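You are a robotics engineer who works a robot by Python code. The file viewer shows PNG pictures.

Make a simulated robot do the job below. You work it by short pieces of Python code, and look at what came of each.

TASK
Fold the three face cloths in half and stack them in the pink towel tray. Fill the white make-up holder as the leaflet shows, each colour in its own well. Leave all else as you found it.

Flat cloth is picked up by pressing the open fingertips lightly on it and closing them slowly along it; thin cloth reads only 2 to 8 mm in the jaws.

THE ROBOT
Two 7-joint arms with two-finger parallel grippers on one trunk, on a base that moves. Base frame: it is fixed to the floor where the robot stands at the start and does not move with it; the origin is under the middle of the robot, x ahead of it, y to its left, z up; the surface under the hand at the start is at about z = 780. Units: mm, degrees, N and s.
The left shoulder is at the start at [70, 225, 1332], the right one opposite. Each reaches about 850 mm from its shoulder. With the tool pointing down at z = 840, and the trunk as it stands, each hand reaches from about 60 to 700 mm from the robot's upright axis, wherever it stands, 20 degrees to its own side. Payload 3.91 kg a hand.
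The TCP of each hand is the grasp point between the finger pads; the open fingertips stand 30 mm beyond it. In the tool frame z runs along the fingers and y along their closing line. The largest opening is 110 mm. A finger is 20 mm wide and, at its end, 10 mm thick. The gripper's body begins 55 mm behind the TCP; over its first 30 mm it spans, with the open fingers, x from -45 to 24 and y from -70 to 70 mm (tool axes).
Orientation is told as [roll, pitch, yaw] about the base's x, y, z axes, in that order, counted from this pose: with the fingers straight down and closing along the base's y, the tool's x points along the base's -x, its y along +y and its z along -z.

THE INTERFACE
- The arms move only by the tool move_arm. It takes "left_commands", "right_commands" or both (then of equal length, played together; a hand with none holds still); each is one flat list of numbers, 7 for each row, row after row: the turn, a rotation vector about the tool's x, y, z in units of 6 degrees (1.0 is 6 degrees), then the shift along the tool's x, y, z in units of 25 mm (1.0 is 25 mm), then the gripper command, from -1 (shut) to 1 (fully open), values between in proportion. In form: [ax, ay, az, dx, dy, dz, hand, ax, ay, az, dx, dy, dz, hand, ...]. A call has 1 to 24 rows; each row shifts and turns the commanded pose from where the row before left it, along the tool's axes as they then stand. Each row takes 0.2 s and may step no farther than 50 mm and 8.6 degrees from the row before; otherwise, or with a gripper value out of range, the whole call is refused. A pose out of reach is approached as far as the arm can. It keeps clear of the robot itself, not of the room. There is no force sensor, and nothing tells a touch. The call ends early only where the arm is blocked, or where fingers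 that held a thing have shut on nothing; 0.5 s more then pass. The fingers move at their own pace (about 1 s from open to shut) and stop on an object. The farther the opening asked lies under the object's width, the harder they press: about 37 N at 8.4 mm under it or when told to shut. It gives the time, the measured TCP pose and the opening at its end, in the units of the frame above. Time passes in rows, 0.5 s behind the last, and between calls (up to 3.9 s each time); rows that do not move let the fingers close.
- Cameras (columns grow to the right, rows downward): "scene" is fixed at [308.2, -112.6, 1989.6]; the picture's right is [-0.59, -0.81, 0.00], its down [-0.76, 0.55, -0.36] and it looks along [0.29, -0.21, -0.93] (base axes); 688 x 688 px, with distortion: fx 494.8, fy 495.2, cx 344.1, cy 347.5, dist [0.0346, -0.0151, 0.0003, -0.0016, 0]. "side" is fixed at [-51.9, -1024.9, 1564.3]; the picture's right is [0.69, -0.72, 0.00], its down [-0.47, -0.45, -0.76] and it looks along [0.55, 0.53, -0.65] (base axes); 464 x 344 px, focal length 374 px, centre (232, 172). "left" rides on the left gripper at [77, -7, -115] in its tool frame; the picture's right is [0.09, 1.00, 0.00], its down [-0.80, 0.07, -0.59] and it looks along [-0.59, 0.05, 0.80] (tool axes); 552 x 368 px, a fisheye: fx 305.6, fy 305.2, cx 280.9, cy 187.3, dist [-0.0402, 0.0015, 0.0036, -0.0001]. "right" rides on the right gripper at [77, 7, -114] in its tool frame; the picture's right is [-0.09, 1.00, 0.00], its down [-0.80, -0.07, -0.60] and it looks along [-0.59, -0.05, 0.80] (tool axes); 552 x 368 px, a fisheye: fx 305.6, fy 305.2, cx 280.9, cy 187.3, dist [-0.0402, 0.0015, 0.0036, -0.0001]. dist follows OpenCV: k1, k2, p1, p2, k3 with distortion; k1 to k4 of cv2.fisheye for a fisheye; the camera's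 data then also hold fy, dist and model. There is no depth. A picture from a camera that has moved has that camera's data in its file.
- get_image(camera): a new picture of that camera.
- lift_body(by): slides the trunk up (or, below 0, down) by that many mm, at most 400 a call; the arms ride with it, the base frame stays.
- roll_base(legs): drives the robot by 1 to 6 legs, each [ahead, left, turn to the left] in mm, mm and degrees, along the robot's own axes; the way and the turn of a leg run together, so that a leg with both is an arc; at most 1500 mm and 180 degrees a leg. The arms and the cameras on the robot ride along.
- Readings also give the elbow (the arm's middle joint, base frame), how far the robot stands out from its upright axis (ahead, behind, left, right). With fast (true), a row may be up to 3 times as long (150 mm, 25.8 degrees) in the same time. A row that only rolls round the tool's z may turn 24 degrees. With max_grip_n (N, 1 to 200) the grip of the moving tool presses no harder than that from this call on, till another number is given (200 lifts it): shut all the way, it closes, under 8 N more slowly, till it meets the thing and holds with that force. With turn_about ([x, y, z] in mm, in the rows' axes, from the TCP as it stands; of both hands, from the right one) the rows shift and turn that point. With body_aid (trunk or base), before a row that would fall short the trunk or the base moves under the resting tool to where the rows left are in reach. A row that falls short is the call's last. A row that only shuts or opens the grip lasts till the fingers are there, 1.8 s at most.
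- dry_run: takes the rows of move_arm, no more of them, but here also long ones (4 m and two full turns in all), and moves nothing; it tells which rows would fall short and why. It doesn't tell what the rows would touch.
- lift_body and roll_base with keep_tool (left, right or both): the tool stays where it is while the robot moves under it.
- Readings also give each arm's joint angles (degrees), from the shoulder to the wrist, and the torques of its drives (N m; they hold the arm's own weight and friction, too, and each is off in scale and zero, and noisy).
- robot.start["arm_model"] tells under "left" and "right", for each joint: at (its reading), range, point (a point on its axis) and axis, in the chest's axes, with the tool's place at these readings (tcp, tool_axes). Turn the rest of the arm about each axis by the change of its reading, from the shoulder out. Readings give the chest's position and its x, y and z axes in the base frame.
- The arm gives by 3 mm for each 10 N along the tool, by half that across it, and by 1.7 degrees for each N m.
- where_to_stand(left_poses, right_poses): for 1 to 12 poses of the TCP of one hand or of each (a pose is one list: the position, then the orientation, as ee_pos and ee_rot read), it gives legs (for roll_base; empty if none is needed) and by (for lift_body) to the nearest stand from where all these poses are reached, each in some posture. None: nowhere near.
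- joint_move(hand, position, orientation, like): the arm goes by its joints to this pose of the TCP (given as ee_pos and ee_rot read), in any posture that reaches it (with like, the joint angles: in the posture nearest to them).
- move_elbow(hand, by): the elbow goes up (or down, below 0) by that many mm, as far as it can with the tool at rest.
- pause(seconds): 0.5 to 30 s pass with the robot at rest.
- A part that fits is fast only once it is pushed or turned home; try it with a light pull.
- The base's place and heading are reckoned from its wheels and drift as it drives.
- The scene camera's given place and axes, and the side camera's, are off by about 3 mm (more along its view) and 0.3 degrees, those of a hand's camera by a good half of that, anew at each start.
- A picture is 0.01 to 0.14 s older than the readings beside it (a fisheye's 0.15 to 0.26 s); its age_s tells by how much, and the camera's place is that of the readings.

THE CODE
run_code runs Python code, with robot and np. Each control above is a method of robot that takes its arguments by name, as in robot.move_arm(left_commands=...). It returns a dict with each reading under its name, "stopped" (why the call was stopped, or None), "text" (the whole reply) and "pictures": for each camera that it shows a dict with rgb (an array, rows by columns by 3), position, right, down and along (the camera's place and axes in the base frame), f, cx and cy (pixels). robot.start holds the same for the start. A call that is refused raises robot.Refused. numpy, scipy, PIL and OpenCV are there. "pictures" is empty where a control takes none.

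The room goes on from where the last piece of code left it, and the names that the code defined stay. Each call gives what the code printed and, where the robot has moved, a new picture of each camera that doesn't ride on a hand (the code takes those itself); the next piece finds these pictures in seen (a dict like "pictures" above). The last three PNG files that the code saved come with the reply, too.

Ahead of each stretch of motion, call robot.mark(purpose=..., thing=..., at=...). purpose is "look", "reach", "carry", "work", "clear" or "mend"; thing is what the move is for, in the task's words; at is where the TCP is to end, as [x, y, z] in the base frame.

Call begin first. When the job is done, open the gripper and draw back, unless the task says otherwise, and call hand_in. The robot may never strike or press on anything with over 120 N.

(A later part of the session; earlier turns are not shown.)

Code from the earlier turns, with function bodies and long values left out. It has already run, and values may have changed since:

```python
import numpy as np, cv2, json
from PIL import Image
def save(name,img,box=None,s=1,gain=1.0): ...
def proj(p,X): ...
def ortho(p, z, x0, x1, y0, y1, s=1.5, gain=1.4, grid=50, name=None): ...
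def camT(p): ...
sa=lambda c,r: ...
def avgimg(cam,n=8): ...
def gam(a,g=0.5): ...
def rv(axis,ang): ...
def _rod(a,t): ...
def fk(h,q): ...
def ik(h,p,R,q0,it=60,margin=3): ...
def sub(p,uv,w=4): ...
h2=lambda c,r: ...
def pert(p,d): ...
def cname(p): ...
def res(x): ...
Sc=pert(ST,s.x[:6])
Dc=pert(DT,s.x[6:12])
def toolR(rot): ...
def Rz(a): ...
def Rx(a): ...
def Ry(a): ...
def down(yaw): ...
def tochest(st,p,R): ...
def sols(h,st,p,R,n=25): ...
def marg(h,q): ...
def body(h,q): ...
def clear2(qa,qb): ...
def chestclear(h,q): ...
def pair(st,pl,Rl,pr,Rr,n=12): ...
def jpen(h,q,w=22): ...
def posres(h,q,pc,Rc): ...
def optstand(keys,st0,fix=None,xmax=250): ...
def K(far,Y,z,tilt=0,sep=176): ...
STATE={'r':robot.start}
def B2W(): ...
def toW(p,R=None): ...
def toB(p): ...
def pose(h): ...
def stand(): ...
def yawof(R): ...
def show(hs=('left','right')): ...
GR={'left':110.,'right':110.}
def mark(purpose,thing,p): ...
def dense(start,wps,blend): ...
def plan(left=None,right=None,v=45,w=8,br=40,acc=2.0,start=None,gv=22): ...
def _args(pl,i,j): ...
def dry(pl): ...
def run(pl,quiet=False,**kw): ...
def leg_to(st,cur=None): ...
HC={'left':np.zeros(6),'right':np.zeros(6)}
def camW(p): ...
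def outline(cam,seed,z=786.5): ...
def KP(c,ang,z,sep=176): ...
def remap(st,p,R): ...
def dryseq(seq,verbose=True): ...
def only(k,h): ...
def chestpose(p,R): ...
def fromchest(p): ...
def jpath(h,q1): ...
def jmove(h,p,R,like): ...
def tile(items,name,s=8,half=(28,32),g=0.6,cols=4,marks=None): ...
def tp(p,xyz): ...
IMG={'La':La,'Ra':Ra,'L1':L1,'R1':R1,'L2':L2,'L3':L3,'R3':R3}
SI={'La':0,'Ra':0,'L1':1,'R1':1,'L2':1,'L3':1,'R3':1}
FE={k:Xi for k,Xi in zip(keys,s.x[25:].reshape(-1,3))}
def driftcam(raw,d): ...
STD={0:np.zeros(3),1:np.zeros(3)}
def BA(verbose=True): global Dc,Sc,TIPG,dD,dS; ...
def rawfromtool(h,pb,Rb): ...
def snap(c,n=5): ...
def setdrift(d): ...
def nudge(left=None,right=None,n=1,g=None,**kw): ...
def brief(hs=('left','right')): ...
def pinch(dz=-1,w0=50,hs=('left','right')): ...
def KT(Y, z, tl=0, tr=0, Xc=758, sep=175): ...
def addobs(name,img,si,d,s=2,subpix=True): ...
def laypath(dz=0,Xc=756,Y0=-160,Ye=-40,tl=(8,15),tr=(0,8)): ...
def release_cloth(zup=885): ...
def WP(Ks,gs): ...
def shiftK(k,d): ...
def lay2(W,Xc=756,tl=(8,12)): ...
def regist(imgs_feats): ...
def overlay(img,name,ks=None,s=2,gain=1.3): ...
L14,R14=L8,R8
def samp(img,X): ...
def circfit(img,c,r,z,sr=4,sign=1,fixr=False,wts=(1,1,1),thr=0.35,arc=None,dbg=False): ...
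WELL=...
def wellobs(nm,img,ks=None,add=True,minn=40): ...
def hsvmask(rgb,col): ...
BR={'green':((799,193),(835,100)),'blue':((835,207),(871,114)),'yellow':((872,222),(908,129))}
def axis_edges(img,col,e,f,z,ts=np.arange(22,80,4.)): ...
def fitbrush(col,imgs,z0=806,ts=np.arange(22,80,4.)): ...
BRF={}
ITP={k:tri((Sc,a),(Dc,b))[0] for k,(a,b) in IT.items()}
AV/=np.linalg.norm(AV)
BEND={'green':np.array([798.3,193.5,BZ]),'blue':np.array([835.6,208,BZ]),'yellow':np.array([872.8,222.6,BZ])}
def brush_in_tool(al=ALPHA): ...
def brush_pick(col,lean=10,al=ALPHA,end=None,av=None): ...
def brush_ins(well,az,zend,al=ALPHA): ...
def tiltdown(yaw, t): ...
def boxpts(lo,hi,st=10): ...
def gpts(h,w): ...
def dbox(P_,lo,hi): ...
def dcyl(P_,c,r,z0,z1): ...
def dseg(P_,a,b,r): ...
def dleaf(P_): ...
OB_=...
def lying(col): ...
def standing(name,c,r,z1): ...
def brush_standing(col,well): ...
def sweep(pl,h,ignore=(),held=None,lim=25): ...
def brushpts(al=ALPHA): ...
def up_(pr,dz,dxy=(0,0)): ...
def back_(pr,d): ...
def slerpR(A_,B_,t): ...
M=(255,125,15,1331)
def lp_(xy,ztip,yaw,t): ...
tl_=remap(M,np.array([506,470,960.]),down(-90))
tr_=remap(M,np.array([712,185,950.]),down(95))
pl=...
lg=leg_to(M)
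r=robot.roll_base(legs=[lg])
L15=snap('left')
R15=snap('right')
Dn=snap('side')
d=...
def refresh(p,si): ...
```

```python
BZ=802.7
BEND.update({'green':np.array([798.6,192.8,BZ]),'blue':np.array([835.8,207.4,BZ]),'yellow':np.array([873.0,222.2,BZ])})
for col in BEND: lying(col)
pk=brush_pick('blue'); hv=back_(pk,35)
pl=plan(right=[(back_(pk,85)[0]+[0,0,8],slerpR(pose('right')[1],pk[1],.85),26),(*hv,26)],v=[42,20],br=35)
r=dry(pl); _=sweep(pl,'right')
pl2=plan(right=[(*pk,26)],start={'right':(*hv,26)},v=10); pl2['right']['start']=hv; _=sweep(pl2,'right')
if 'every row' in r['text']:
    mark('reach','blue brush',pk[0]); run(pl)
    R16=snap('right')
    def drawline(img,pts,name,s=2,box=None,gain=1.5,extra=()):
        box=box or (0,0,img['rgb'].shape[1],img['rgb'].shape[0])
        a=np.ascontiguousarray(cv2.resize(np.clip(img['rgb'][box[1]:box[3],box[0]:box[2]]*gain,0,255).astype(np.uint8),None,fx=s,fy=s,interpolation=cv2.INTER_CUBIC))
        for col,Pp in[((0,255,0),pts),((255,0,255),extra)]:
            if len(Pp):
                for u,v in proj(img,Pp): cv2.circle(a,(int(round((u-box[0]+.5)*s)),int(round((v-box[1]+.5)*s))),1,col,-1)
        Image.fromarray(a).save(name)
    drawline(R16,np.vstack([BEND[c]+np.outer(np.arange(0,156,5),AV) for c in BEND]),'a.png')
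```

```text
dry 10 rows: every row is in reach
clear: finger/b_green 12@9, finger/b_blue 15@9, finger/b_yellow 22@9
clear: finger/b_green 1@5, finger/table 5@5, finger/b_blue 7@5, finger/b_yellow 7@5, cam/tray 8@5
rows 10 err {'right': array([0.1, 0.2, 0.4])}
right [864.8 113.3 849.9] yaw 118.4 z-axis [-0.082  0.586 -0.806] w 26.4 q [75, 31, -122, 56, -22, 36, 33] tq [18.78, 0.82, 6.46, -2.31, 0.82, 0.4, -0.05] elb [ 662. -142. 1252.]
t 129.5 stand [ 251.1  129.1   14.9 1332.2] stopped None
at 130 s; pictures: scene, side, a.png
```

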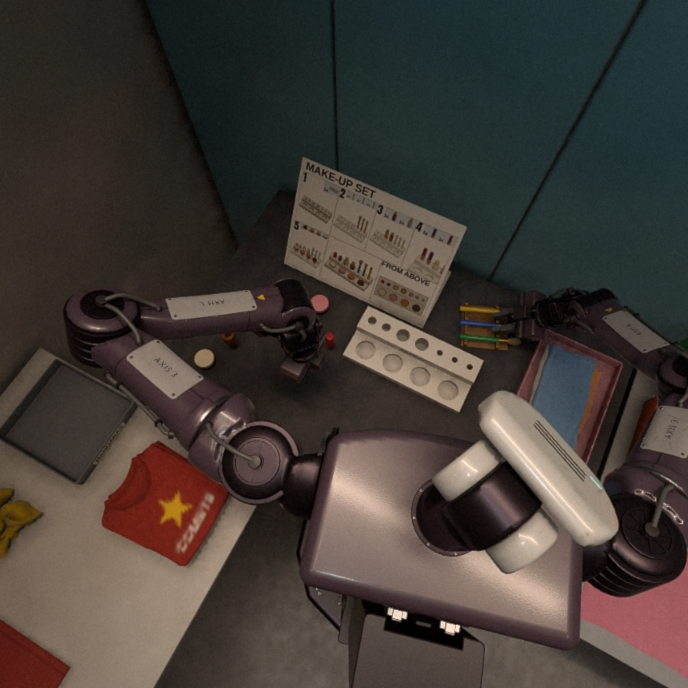

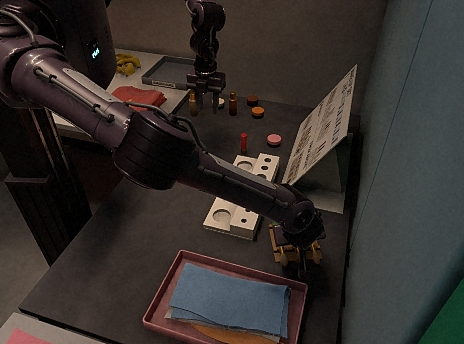

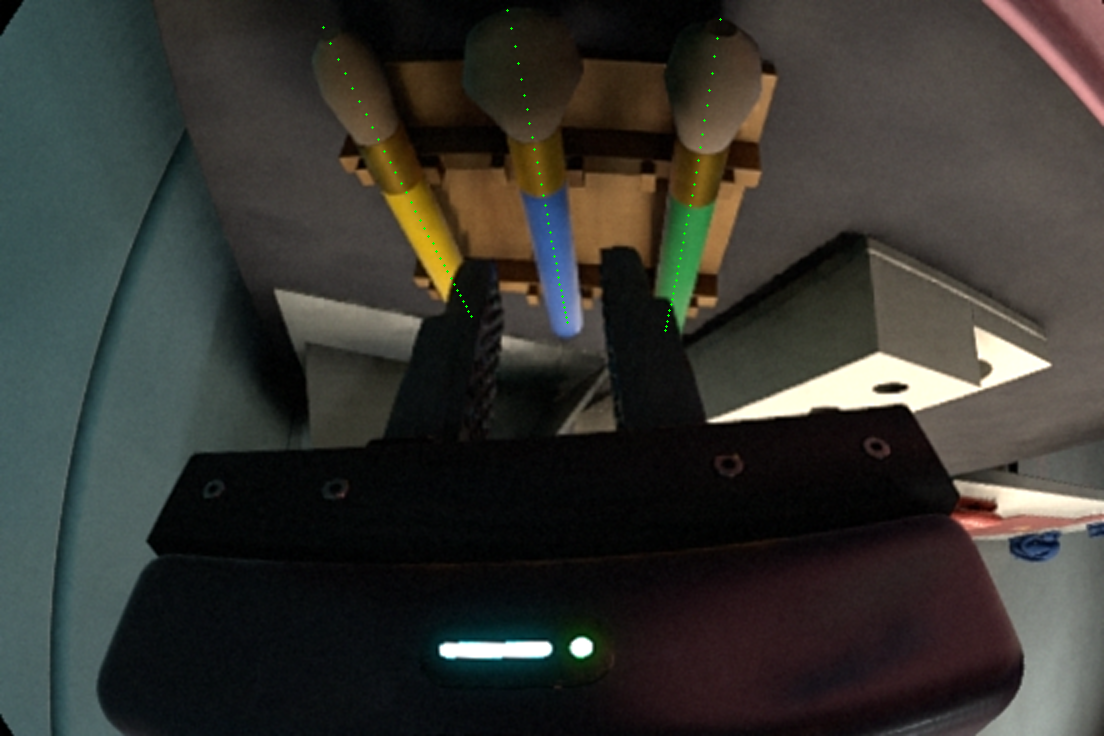

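```python
BEND['blue']+=np.array([-0.4,-0.15,0]); pk=brush_pick('blue')
def grip(h,w=0,force=None,n=1):
    a={h+'_commands':[0,0,0,0,0,0,w/55-1]*n}
    if force: a['max_grip_n']=force
    r=robot.move_arm(**a); STATE['r']=r; GR[h]=w
    if r['stopped']: print('STOP',r['stopped'])
    brief([h])
run(plan(right=[(*back_(pk,18),22),(*pk,22)],v=[12,9],br=0))
R17=snap('right')
grip('right',0,20)
R18=snap('right')
def ring(c,ax,r,n=40):
    u=np.cross(ax,[0.3,0.5,0.8]);u/=np.linalg.norm(u);v=np.cross(ax,u); an=np.linspace(0,2*np.pi,n,endpoint=False); return c+r*(np.outer(np.cos(an),u)+np.outer(np.sin(an),v))
e=BEND['blue']; pts=np.vstack([ring(e,AV,5.5),ring(e+AV*100,AV,6.3),ring(e+AV*122,AV,6.3),e+np.outer(np.arange(0,156,5),AV)])
drawline(R17,pts,'a.png',4,(180,0,380,230));drawline(R18,pts,'b.png',4,(180,0,380,230))
```

```text
rows 6 err {'right': array([-0.3,  1. , -0.3])}
right [861.2 134.5 821. ] yaw 118.9 z-axis [-0.083  0.587 -0.806] w 22.2 q [70, 26, -121, 48, -20, 36, 33] tq [18.51, 1.18, 5.85, -2.15, 0.84, 0.29, -0.07] elb [ 659. -115. 1227.]
t 131.0 stand [ 251.1  129.1   14.9 1332.2] stopped None
right [861.5 134.2 820.7] w 11.7 tq [18.5  1.1  5.8 -1.7  0.8  0.3]
at 132 s; pictures: scene, side, a.png, b.png
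```

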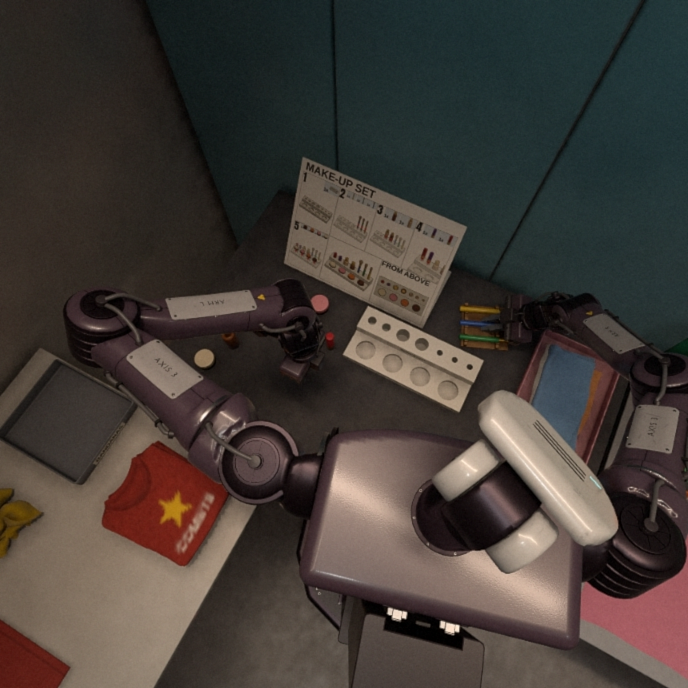

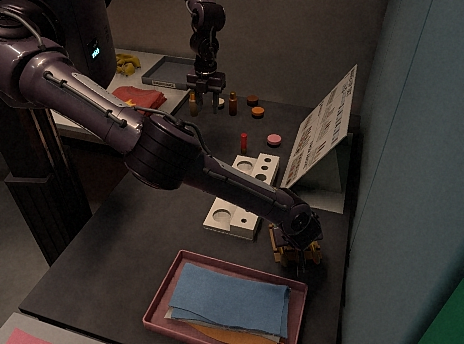

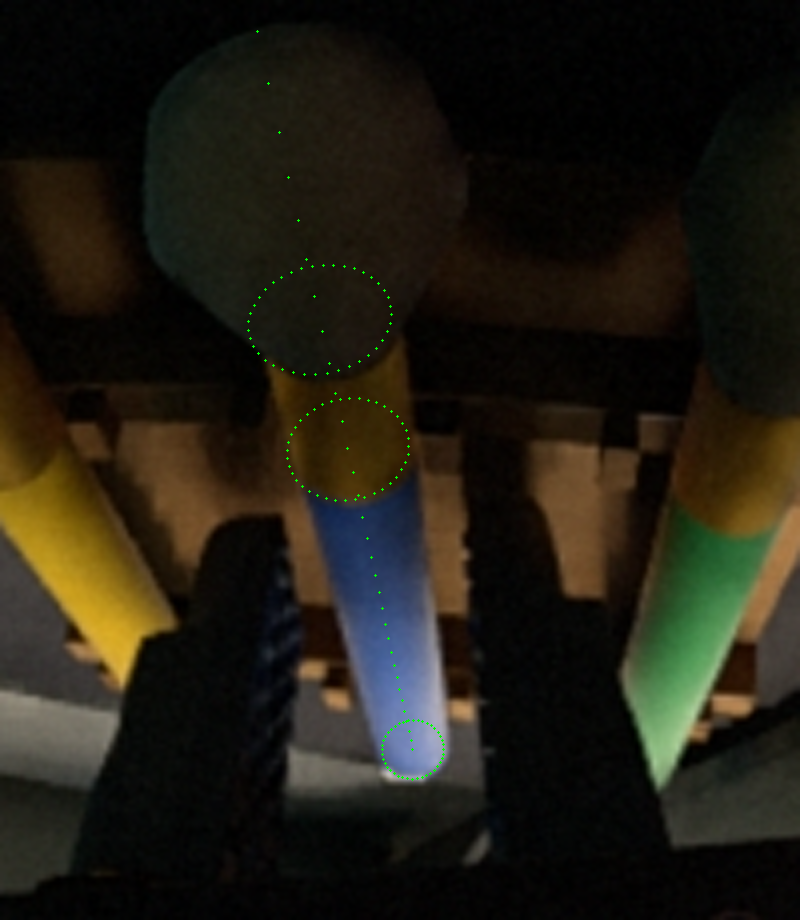

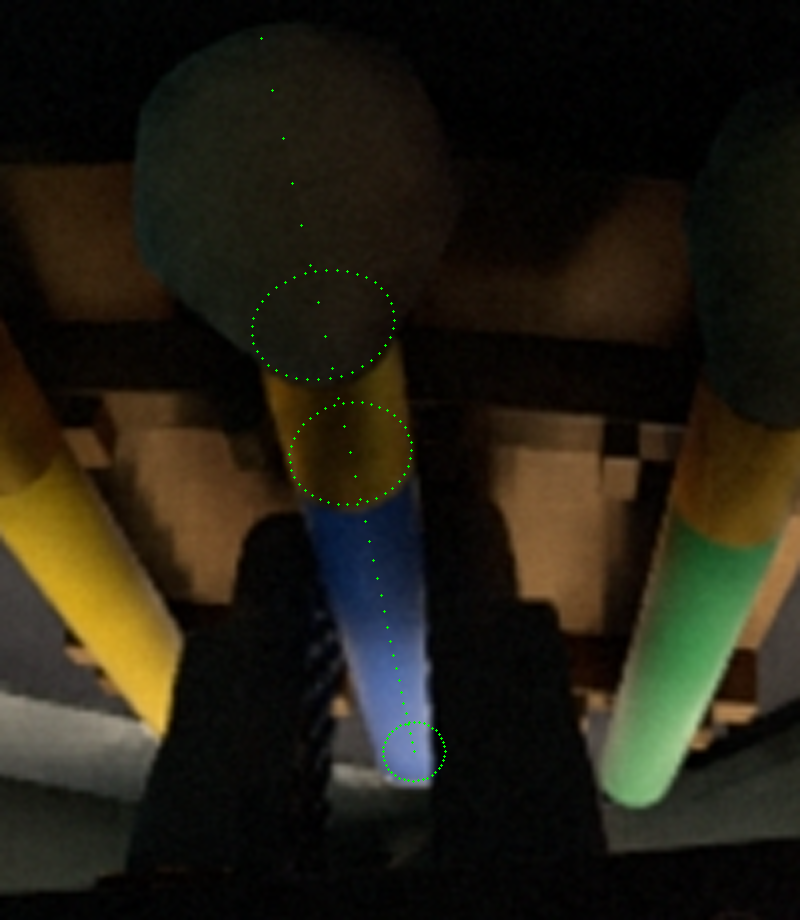

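```python
def inhand(col,img):
    p,R=img['tool']; E=R.T@(BEND[col]-p); a=R.T@AV; E[1]=0; a[1]=0; a/=np.linalg.norm(a); return E,a
Eb,ab=inhand('blue',R18); print(Eb,ab,np.degrees(np.arctan2(-ab[2],ab[0])))
def ins_pose(E,a,xy,zend,az):
    al=np.degrees(np.arctan2(-a[2],a[0])); R=brush_ins('h5',az,0,al)[1]; return np.r_[np.array(xy[:2],float),zend]-R@E,R
AZ=40
def carry_brush(col,well,E,a,zend=838):
    cur=pose('right'); ins=ins_pose(E,a,FE[well],zend,AZ); hi=up_(ins,22)
    md=((cur[0]*0.55+ins[0]*0.45)*[1,1,0]+[0,0,922],slerpR(cur[1],ins[1],.5))
    pl=plan(right=[(*up_(cur,38,(-5,-3)),0),(*md,0),(*hi,0),(*ins,0)],v=[20,40,40,12],br=[22,50,14])
    r=dry(pl); b=sweep(pl,'right',ignore=('b_'+col,),held=(12,brushpts()))
    return pl,r,ins
pl,r,ins=carry_brush('blue','h5',Eb,ab)
if 'every row' in r['text']:
    mark('carry','blue brush',up_(ins,-50)[0]); run(pl); del OB_['b_blue']
    R19=snap('right')
    def brushview(img,E,a,well,name):
        p,R=img['tool']; e=p+R@E; av=R@a
        drawline(img,np.vstack([ring(e,av,6),ring(e+av*100,av,6.3),ring(e+av*122,av,6.3)]),name,6,(210,70,370,230),gain=1.2,extra=np.vstack([ring(FE[k],[0,0,1],WELL[k][2]) for k in('h4','h5','h6','h7','p3','p4')]))
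    brushview(R19,Eb,ab,'h5','a.png'); save('b.png',R19['rgb'],None,2,1.3); save('c.png',snap('side')['rgb'],(170,120,330,280),6,1.4)
```

```text
[-52.84540522   0.          59.54587221] [ 0.81748231  0.         -0.57595371] 35.16644856347065
dry 22 rows: every row is in reach
clear: finger/b_green 8@0, finger/table 8@0, cam/tray 9@0, held/table 10@0, held/holdertop 12@21, finger/b_yellow 13@0, held/b_green 16@0, held/b_yellow 17@0
rows 22 err {'right': array([-0.5,  0.6,  0.1])}
right [710.7 208.9 915.6] yaw -139.7 z-axis [ 0.628  0.526 -0.574] w 11.7 q [73, 35, -133, 110, 28, -50, -96] tq [12.63, -0.44, 6.48, 2.48, 1.48, -0.03, -0.09] elb [ 654. -164. 1244.]
t 137.4 stand [ 251.1  129.1   14.9 1332. ] stopped None
at 137 s; pictures: scene, side, a.png, b.png, c.png
```

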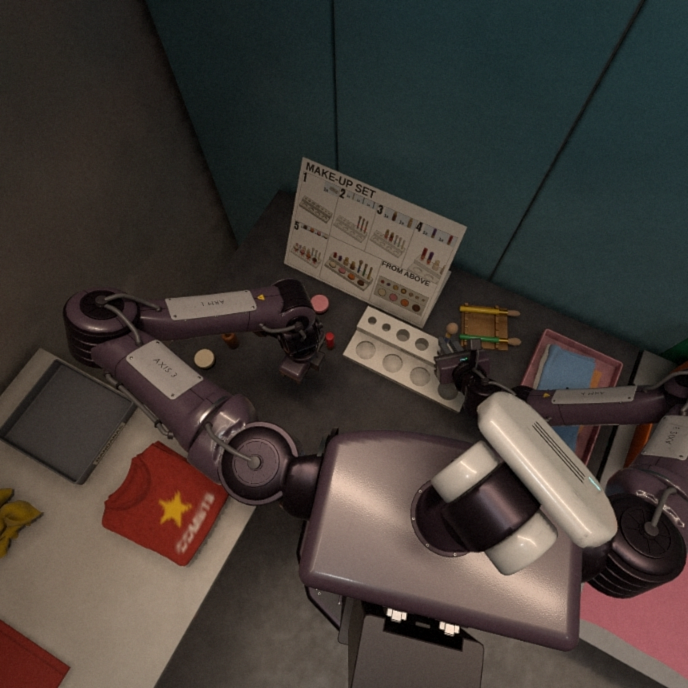

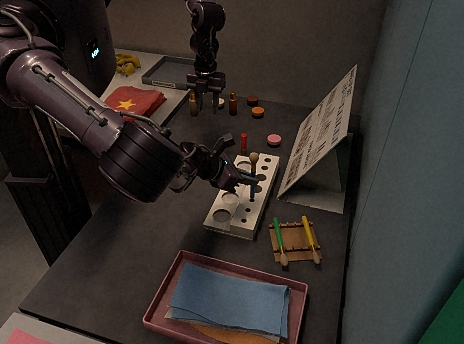

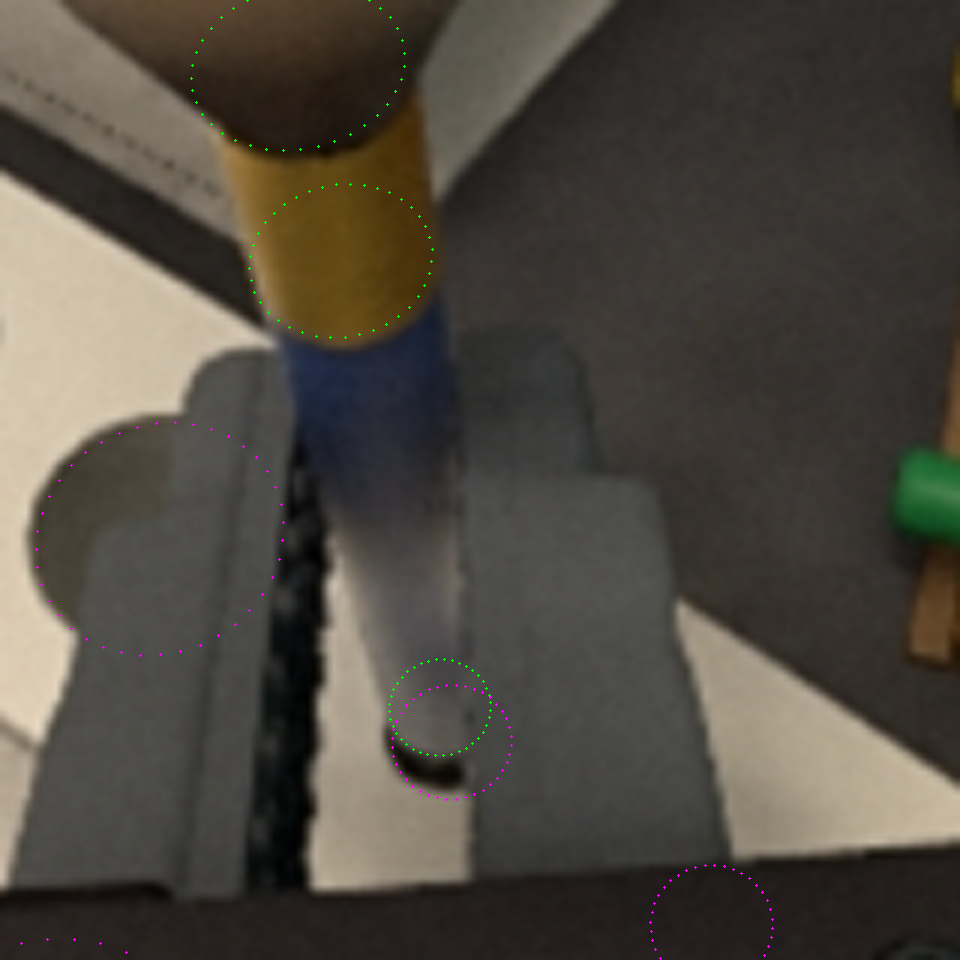

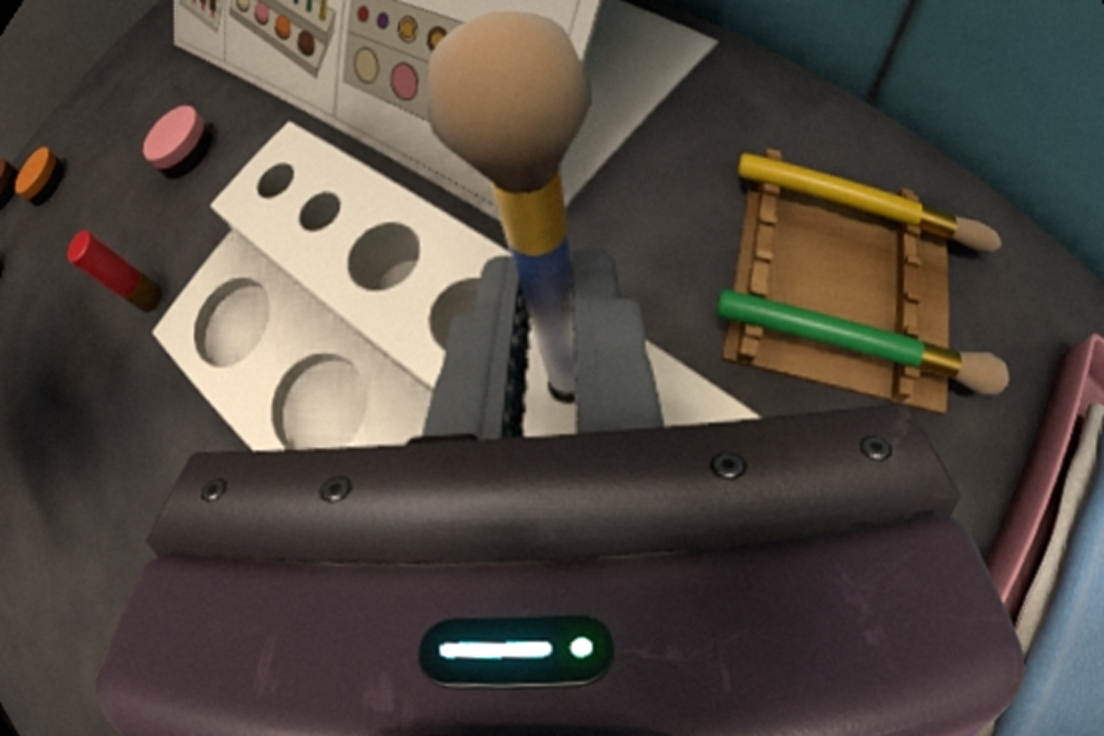

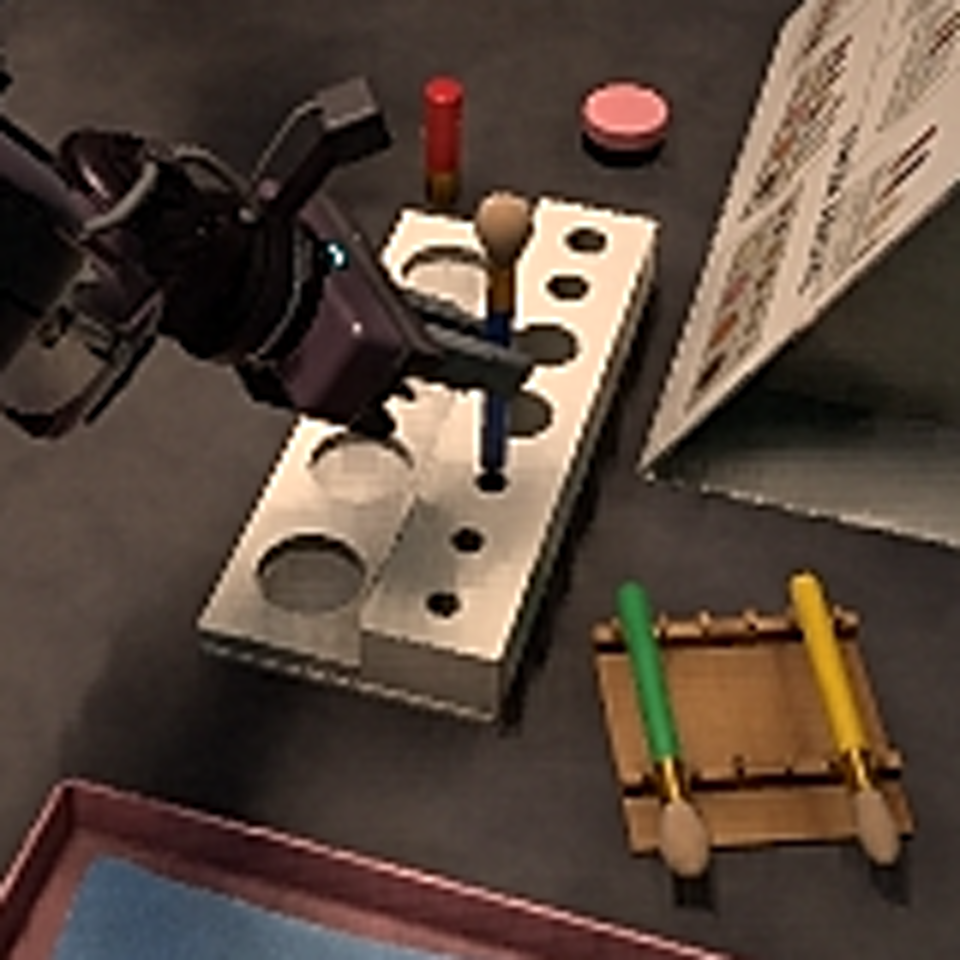

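```python
def welloff(img,ks):
    out={}
    for k in ks:
        f=circfit(img,FE[k],WELL[k][2]-(0.1 if k[0]=='h' else -0.3),FE[k][2],sr=4,fixr=True)
        if f: out[k]=f[0]-FE[k][:2]; print(k,out[k].round(2),f[2],end=' | ')
    print(); return out
welloff(R19,['h1','h2','h3','h4','p1','p2'])
def endfit(img,E,a,well,rb=6.1):
    p,R=img['tool']; e=p+R@E; azc=np.degrees(np.arctan2(*(img['position']-e)[1::-1]))
    # the visible side: toward the camera and to the picture's left
    fw=circfit(img,FE[well],7.4,FE[well][2],sr=3,fixr=True,arc=(azc-85,azc+12),thr=0.2)
    fb=circfit(img,e,rb,e[2],sr=2.2,fixr=True,sign=-1,arc=(azc-60,azc+12),thr=0.2)
    print('model end',e.round(2),'well',FE[well].round(2),'seen well',fw,'seen end',fb,'azc',azc); return fw,fb
fw,fb=endfit(R19,Eb,ab,'h5')
p,R=R19['tool']; e=p+R@Eb
drawline(R19,ring(np.r_[fb[0],e[2]],[0,0,1],6.1),'a.png',20,(262,172,304,210),gain=1.6,extra=ring(np.r_[fw[0],824.8],[0,0,1],7.4))
```

```text
h1 [-0.23  1.26] 71 | h2 [-0.03  1.23] 65 | h3 [-0.1   1.32] 67 | h4 [0.13 1.74] 33 | p1 [-0.11  0.74] 46 | p2 [0.23 0.82] 36 | 
model end [724.94 220.64 838.16] well [725.13 220.05 824.82] seen well (array([725.43783406, 221.38511751]), 7.4, 58) seen end (array([724.68887741, 220.36236742]), 6.1, 60) azc -132.13293744676093
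at 137 s; pictures: a.png
```

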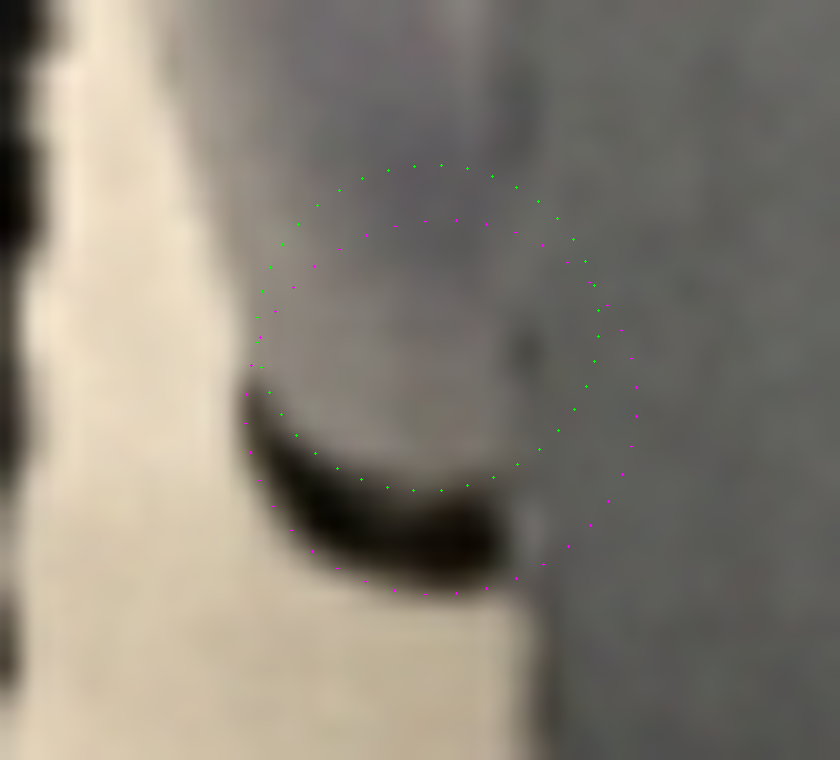

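```python
def steps(h,ds,g=None,**kw):
    R=pose(h)[1]; gg=GR[h] if g is None else g; rows=[]
    for d in ds: rows+=list(np.r_[0,0,0,R.T@np.array(d,float)/25,gg/55-1])
    p0=pose(h)[0]; r=robot.move_arm(**{h+'_commands':[float(x) for x in rows]},**kw); STATE['r']=r; GR[h]=gg
    if r['stopped']: print('STOP',r['stopped'])
    print('moved',(pose(h)[0]-p0).round(1),'asked',np.sum(ds,0).round(1),end='  '); brief([h]); return r
off=fw[0]-fb[0]
steps('right',[(off[0],off[1],-4),(0,0,-6),(0,0,-5),(0,0,-5)])
R20=snap('right'); brushview(R20,Eb,ab,'h5','a.png'); save('c.png',snap('side')['rgb'],(210,140,290,230),10,1.4)
```

```text
moved [  0.8   0.7 -19.9] asked [  0.7   1.  -20. ]  right [711.5 209.7 895.7] w 11.7 tq [12.1  0.   6.8  2.9  1.5  0.1]
at 139 s; pictures: scene, side, a.png, c.png
```

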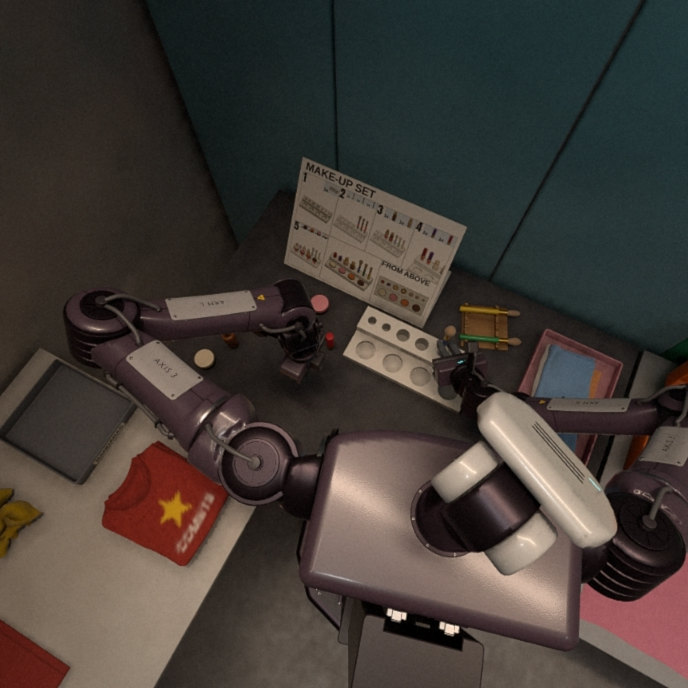

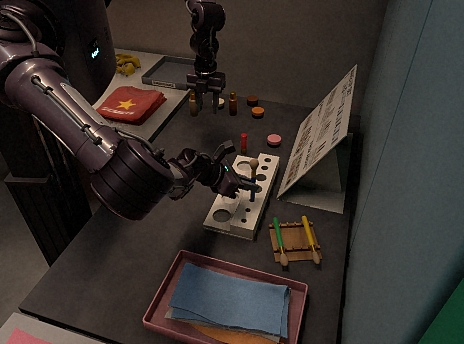

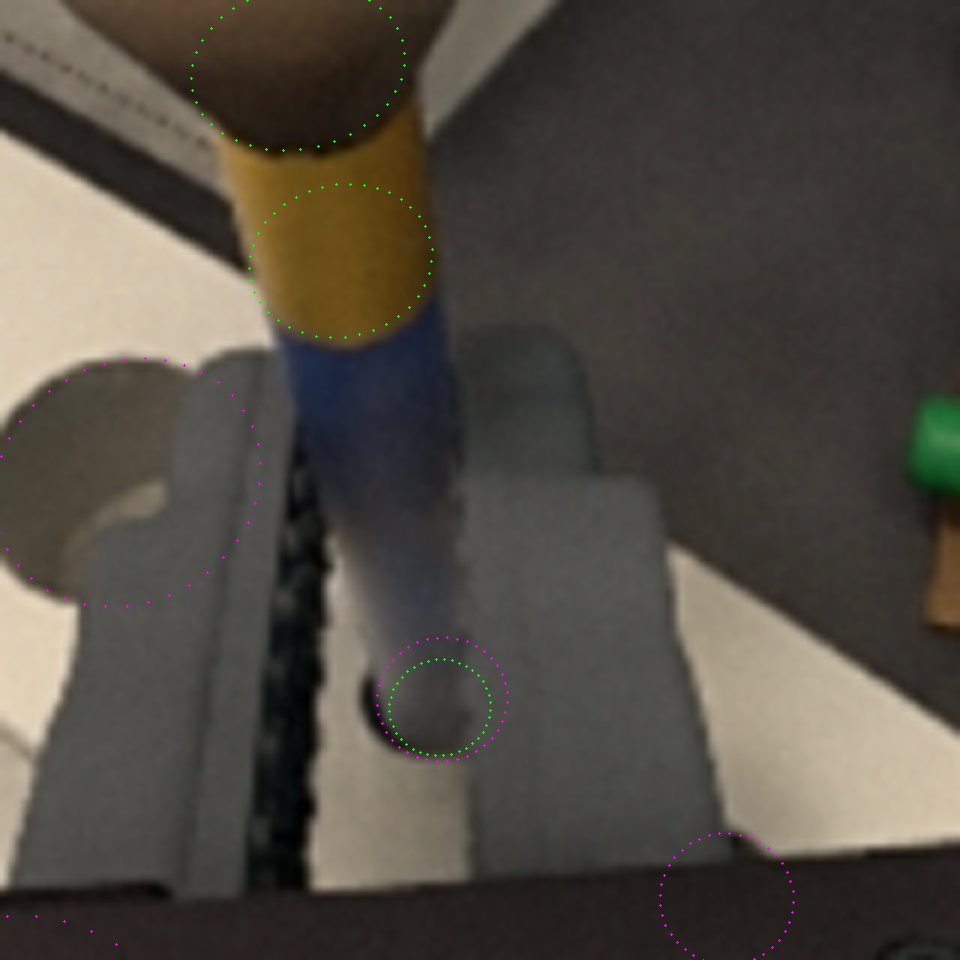

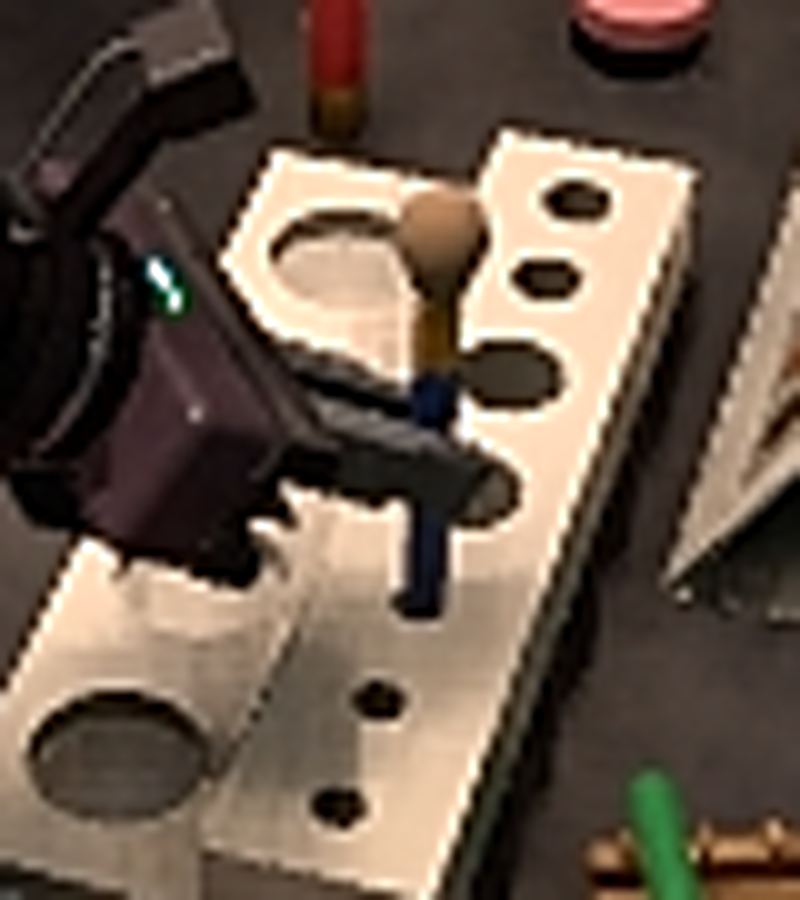

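```python
steps('right',[(-0.3,0.5,-6),(0,0,-9),(0,0,-8),(0,0,-5),(0,0,-2.5),(0,0,-1.5)])
R20=snap('right'); brushview(R20,Eb,ab,'h5','a.png'); p,R=pose('right'); print('end',(p+R@Eb).round(1))
```

```text
moved [ -0.7   0.3 -29.1] asked [ -0.3   0.5 -32. ]  right [710.7 210.  866.6] w 11.7 tq [9.9 0.9 4.9 2.1 0.3 0.1]
end [725.3 222.  789.3]
at 140 s; pictures: scene, side, a.png
```

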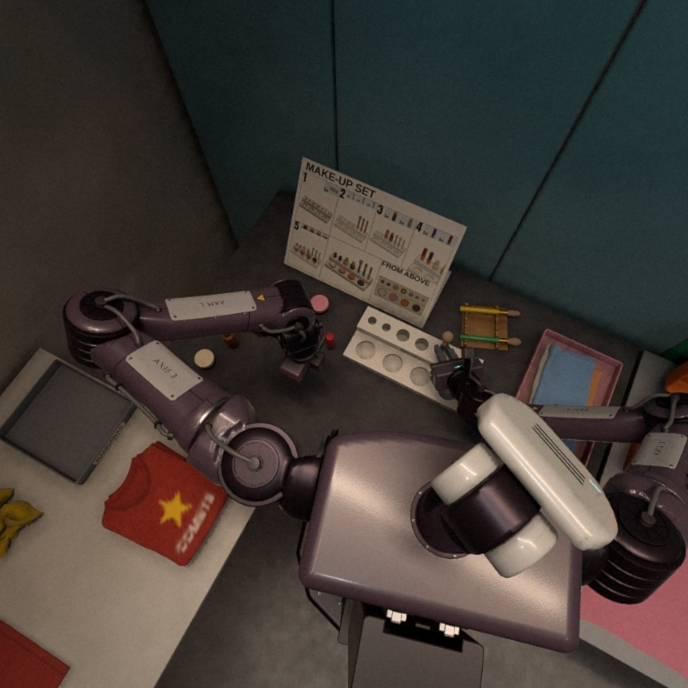

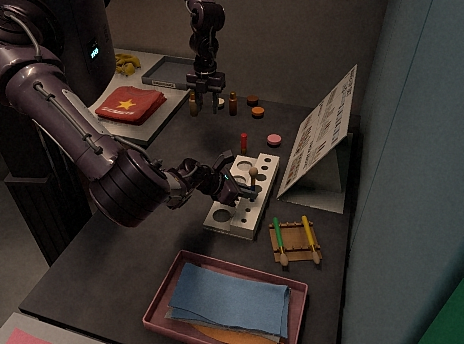

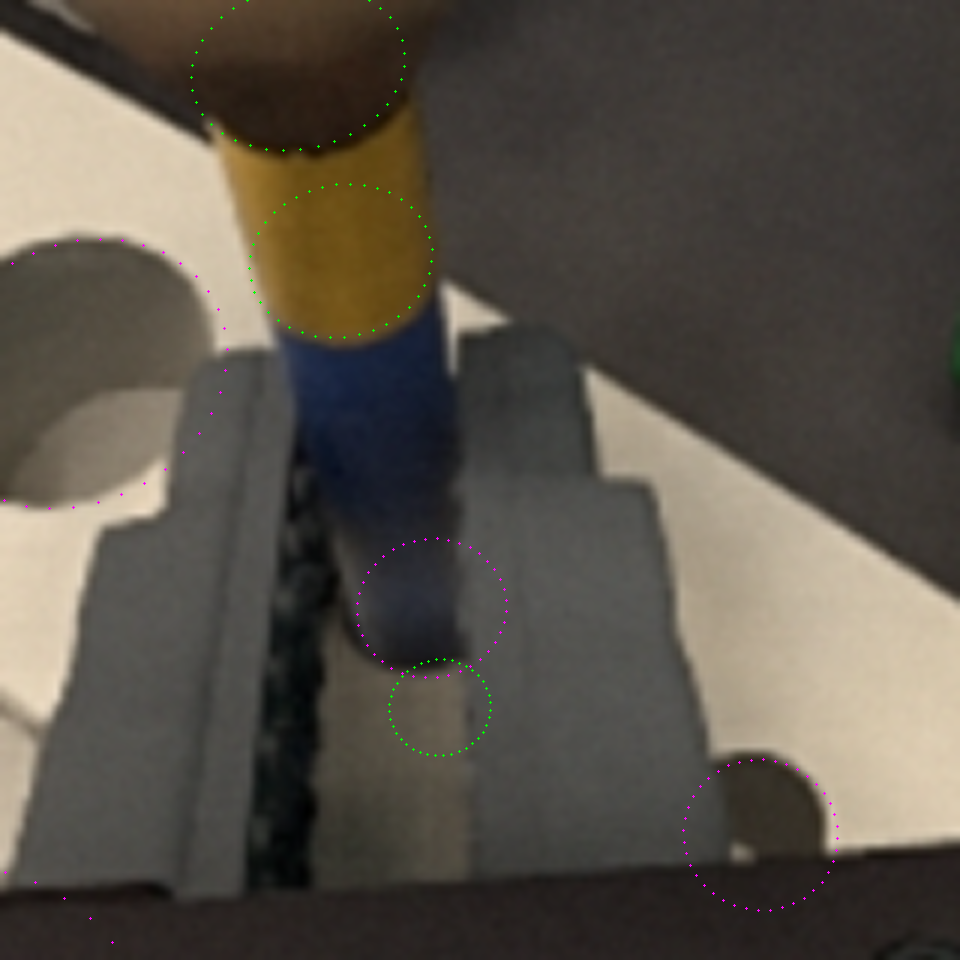

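```python
mark('work','blue brush',pose('right')[0])
steps('right',[(0,0,-1.5),(0,0,-1.5)]); p,R=pose('right'); print('end',(p+R@Eb).round(1))
steps('right',[(0,0,3),(0,0,3),(0,0,2.5)]); p,R=pose('right'); print('end',(p+R@Eb).round(1))
R21=snap('right'); brushview(R21,Eb,ab,'h5','a.png')
```

```text
moved [ 0.3  0.1 -0.2] asked [ 0.  0. -3.]  right [711.  210.1 866.4] w 11.7 tq [ 7.4  0.8  2.4  0.8 -0.5 -0.1]
end [725.7 222.4 789.1]
moved [0.2 0.6 2.4] asked [0.  0.  8.5]  right [711.2 210.7 868.8] w 11.7 tq [12.6  0.3  6.9  3.2  1.7  0.3]
end [725.3 222.3 791.3]
at 141 s; pictures: scene, side, a.png
```

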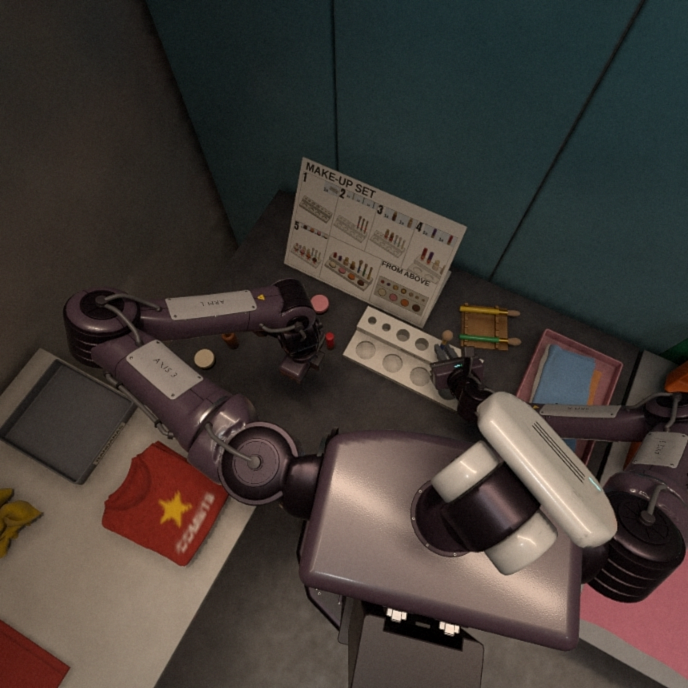

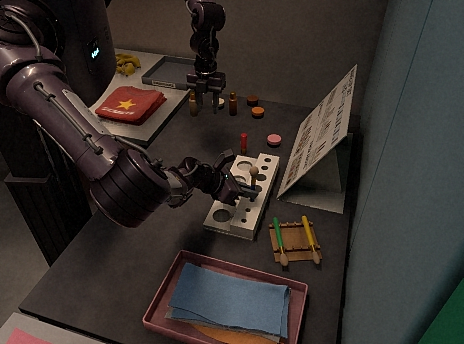

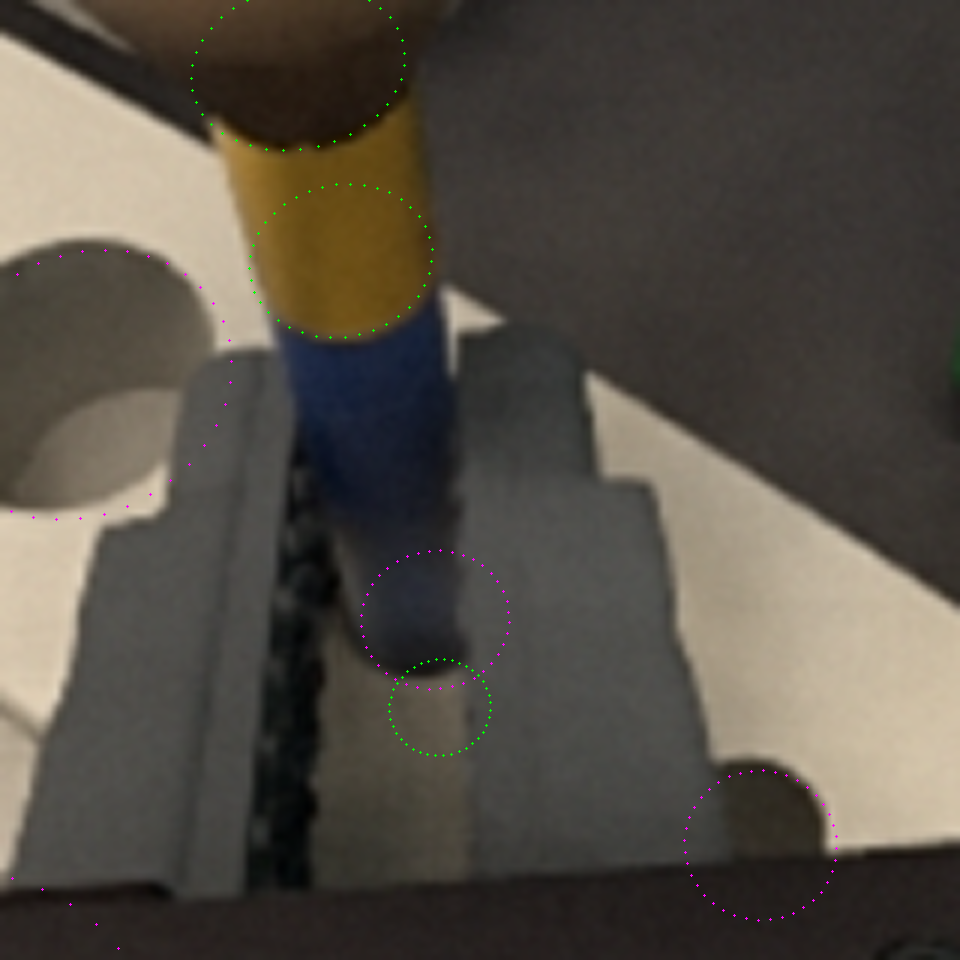

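```python
brush_standing('blue','h5')
for col in ('green','yellow'): BRF[col]=fitbrush(col,[IMG['L14'],IMG['R15'],R16,R19,Sc],803)
def to_next_brush(col,dz=0):
    cur=pose('right'); c0=up_(cur,dz); pk=brush_pick(col); b1=back_(c0,42)
    md=(np.array([760,85,930.]),slerpR(cur[1],pk[1],.5))
    wp=[(*c0,GR['right']),(*c0,26),(*b1,26),(*md,26),(*back_(pk,75),24),(*back_(pk,30),24)]
    if dz==0: wp=wp[1:]; v=[8,20,42,42,18]; br=[0,15,50,25]
    else: v=[3,8,20,42,42,18]; br=[0,0,15,50,25]
    pl=plan(right=wp,v=v,br=br,gv=9); r=dry(pl); sweep(pl,'right'); return pl,r
pl,r=to_next_brush('green',-2)
print(np.round(pl['right']['rows'][:10],2))
```

```text
green 150 end [798.4 192.8] ferrule [835.5 100.2] z 802.1 r 6.16 rms 0.73
yellow 136 end [873.9 222.7] ferrule [909.8 129.7] z 800.9 r 6.95 rms 3.11
dry 26 rows: every row is in reach
clear: finger/b_blue -5@0, finger/b_green 11@25, finger/holdertop 16@3
[[ 0.    0.    0.   -0.02 -0.    0.02 -1.  ]
 [ 0.    0.    0.   -0.04 -0.    0.03 -1.  ]
 [ 0.    0.    0.    0.    0.    0.   -0.79]
 [ 0.    0.    0.    0.    0.    0.   -0.63]
 [ 0.    0.    0.   -0.    0.   -0.28 -0.53]
 [ 0.    0.    0.   -0.   -0.   -0.79 -0.53]
 [-0.04 -0.18  0.39  0.06  0.27 -0.61 -0.53]
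 [-0.13 -0.54  1.19  0.14  0.58 -0.2  -0.53]
 [-0.13 -0.54  1.19  0.23  0.62 -0.15 -0.53]
 [-0.13 -0.54  1.19  0.29  0.59 -0.16 -0.53]]
at 141 s; pictures: scene, side
```

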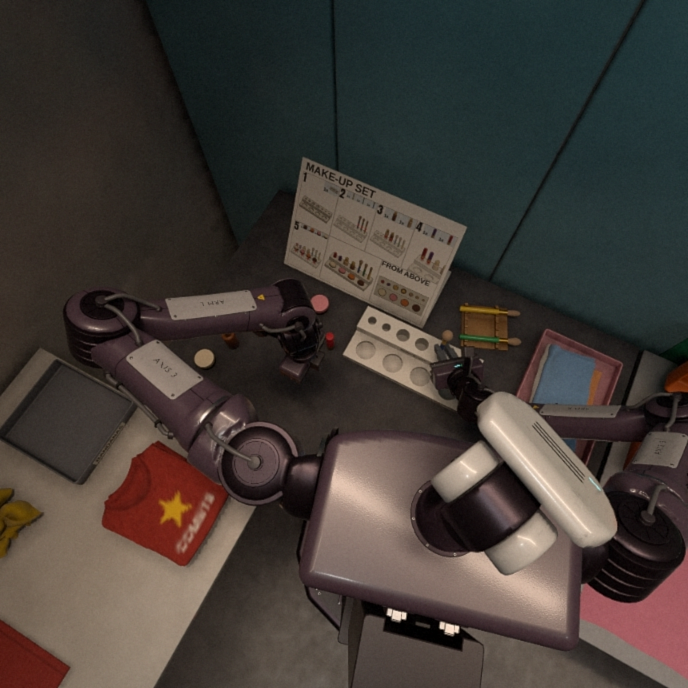

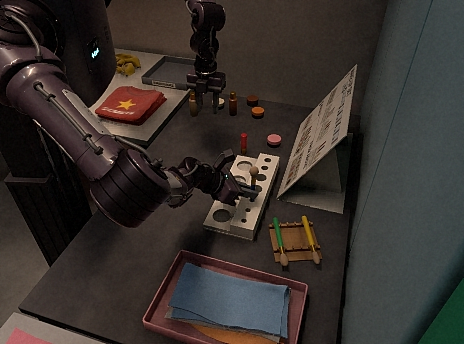

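```python
def letgo(h,w,pre=()):
    R=pose(h)[1]; rows=[]
    for d in pre: rows+=list(np.r_[0,0,0,R.T@np.array(d,float)/25,GR[h]/55-1])
    rows+=[0,0,0,0,0,0,w/55-1]
    r=robot.move_arm(**{h+'_commands':[float(x) for x in rows]}); STATE['r']=r; GR[h]=w
    if r['stopped']: print('STOP',r['stopped'])
    brief([h])
def to_next_brush(col):
    c0=pose('right'); pk=brush_pick(col); b1=back_(c0,42)
    md=(np.array([762,85,930.]),slerpR(c0[1],pk[1],.5))
    pl=plan(right=[(*b1,26),(*md,26),(*back_(pk,75),22),(*back_(pk,30),22)],v=[20,42,42,18],br=[15,50,25]); r=dry(pl); b=sweep(pl,'right'); return pl,r,b
mark('clear','blue brush',back_(pose('right'),42)[0])
letgo('right',26,[(0,0,-2.2)])
pl,r,b=to_next_brush('green')
if 'every row' in r['text'] and min(v[0] for v in b.values())>3:
    mark('reach','green brush',brush_pick('green')[0]); run(pl)
    R22=snap('right'); e=BEND['green']
    drawline(R22,np.vstack([ring(e,AV,5.5),ring(e+AV*100,AV,6.3),ring(e+AV*122,AV,6.3),e+np.outer(np.arange(0,156,5),AV)]),'a.png',4,(180,0,380,230))
    save('c.png',snap('side')['rgb'],(200,130,330,280),6,1.4)
```

```text
right [710.7 210.1 866.9] w 25.8 tq [11.8 -0.2  6.5  3.   1.4  0.2]
dry 22 rows: every row is in reach
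clear: finger/b_blue 4@0, finger/b_green 11@21, finger/holdertop 18@0
rows 22 err {'right': array([ 0.9,  0.1, -0.2])}
right [828.  101.5 845.3] yaw 118.6 z-axis [-0.081  0.585 -0.807] w 21.6 q [56, 39, -83, 61, -49, 18, 8] tq [16.12, 3.17, 7.64, 1.42, 0.57, 0.44, 0.02] elb [ 624. -186. 1197.]
t 147.0 stand [ 251.1  129.1   14.9 1331.3] stopped None
at 147 s; pictures: scene, side, a.png, c.png
```

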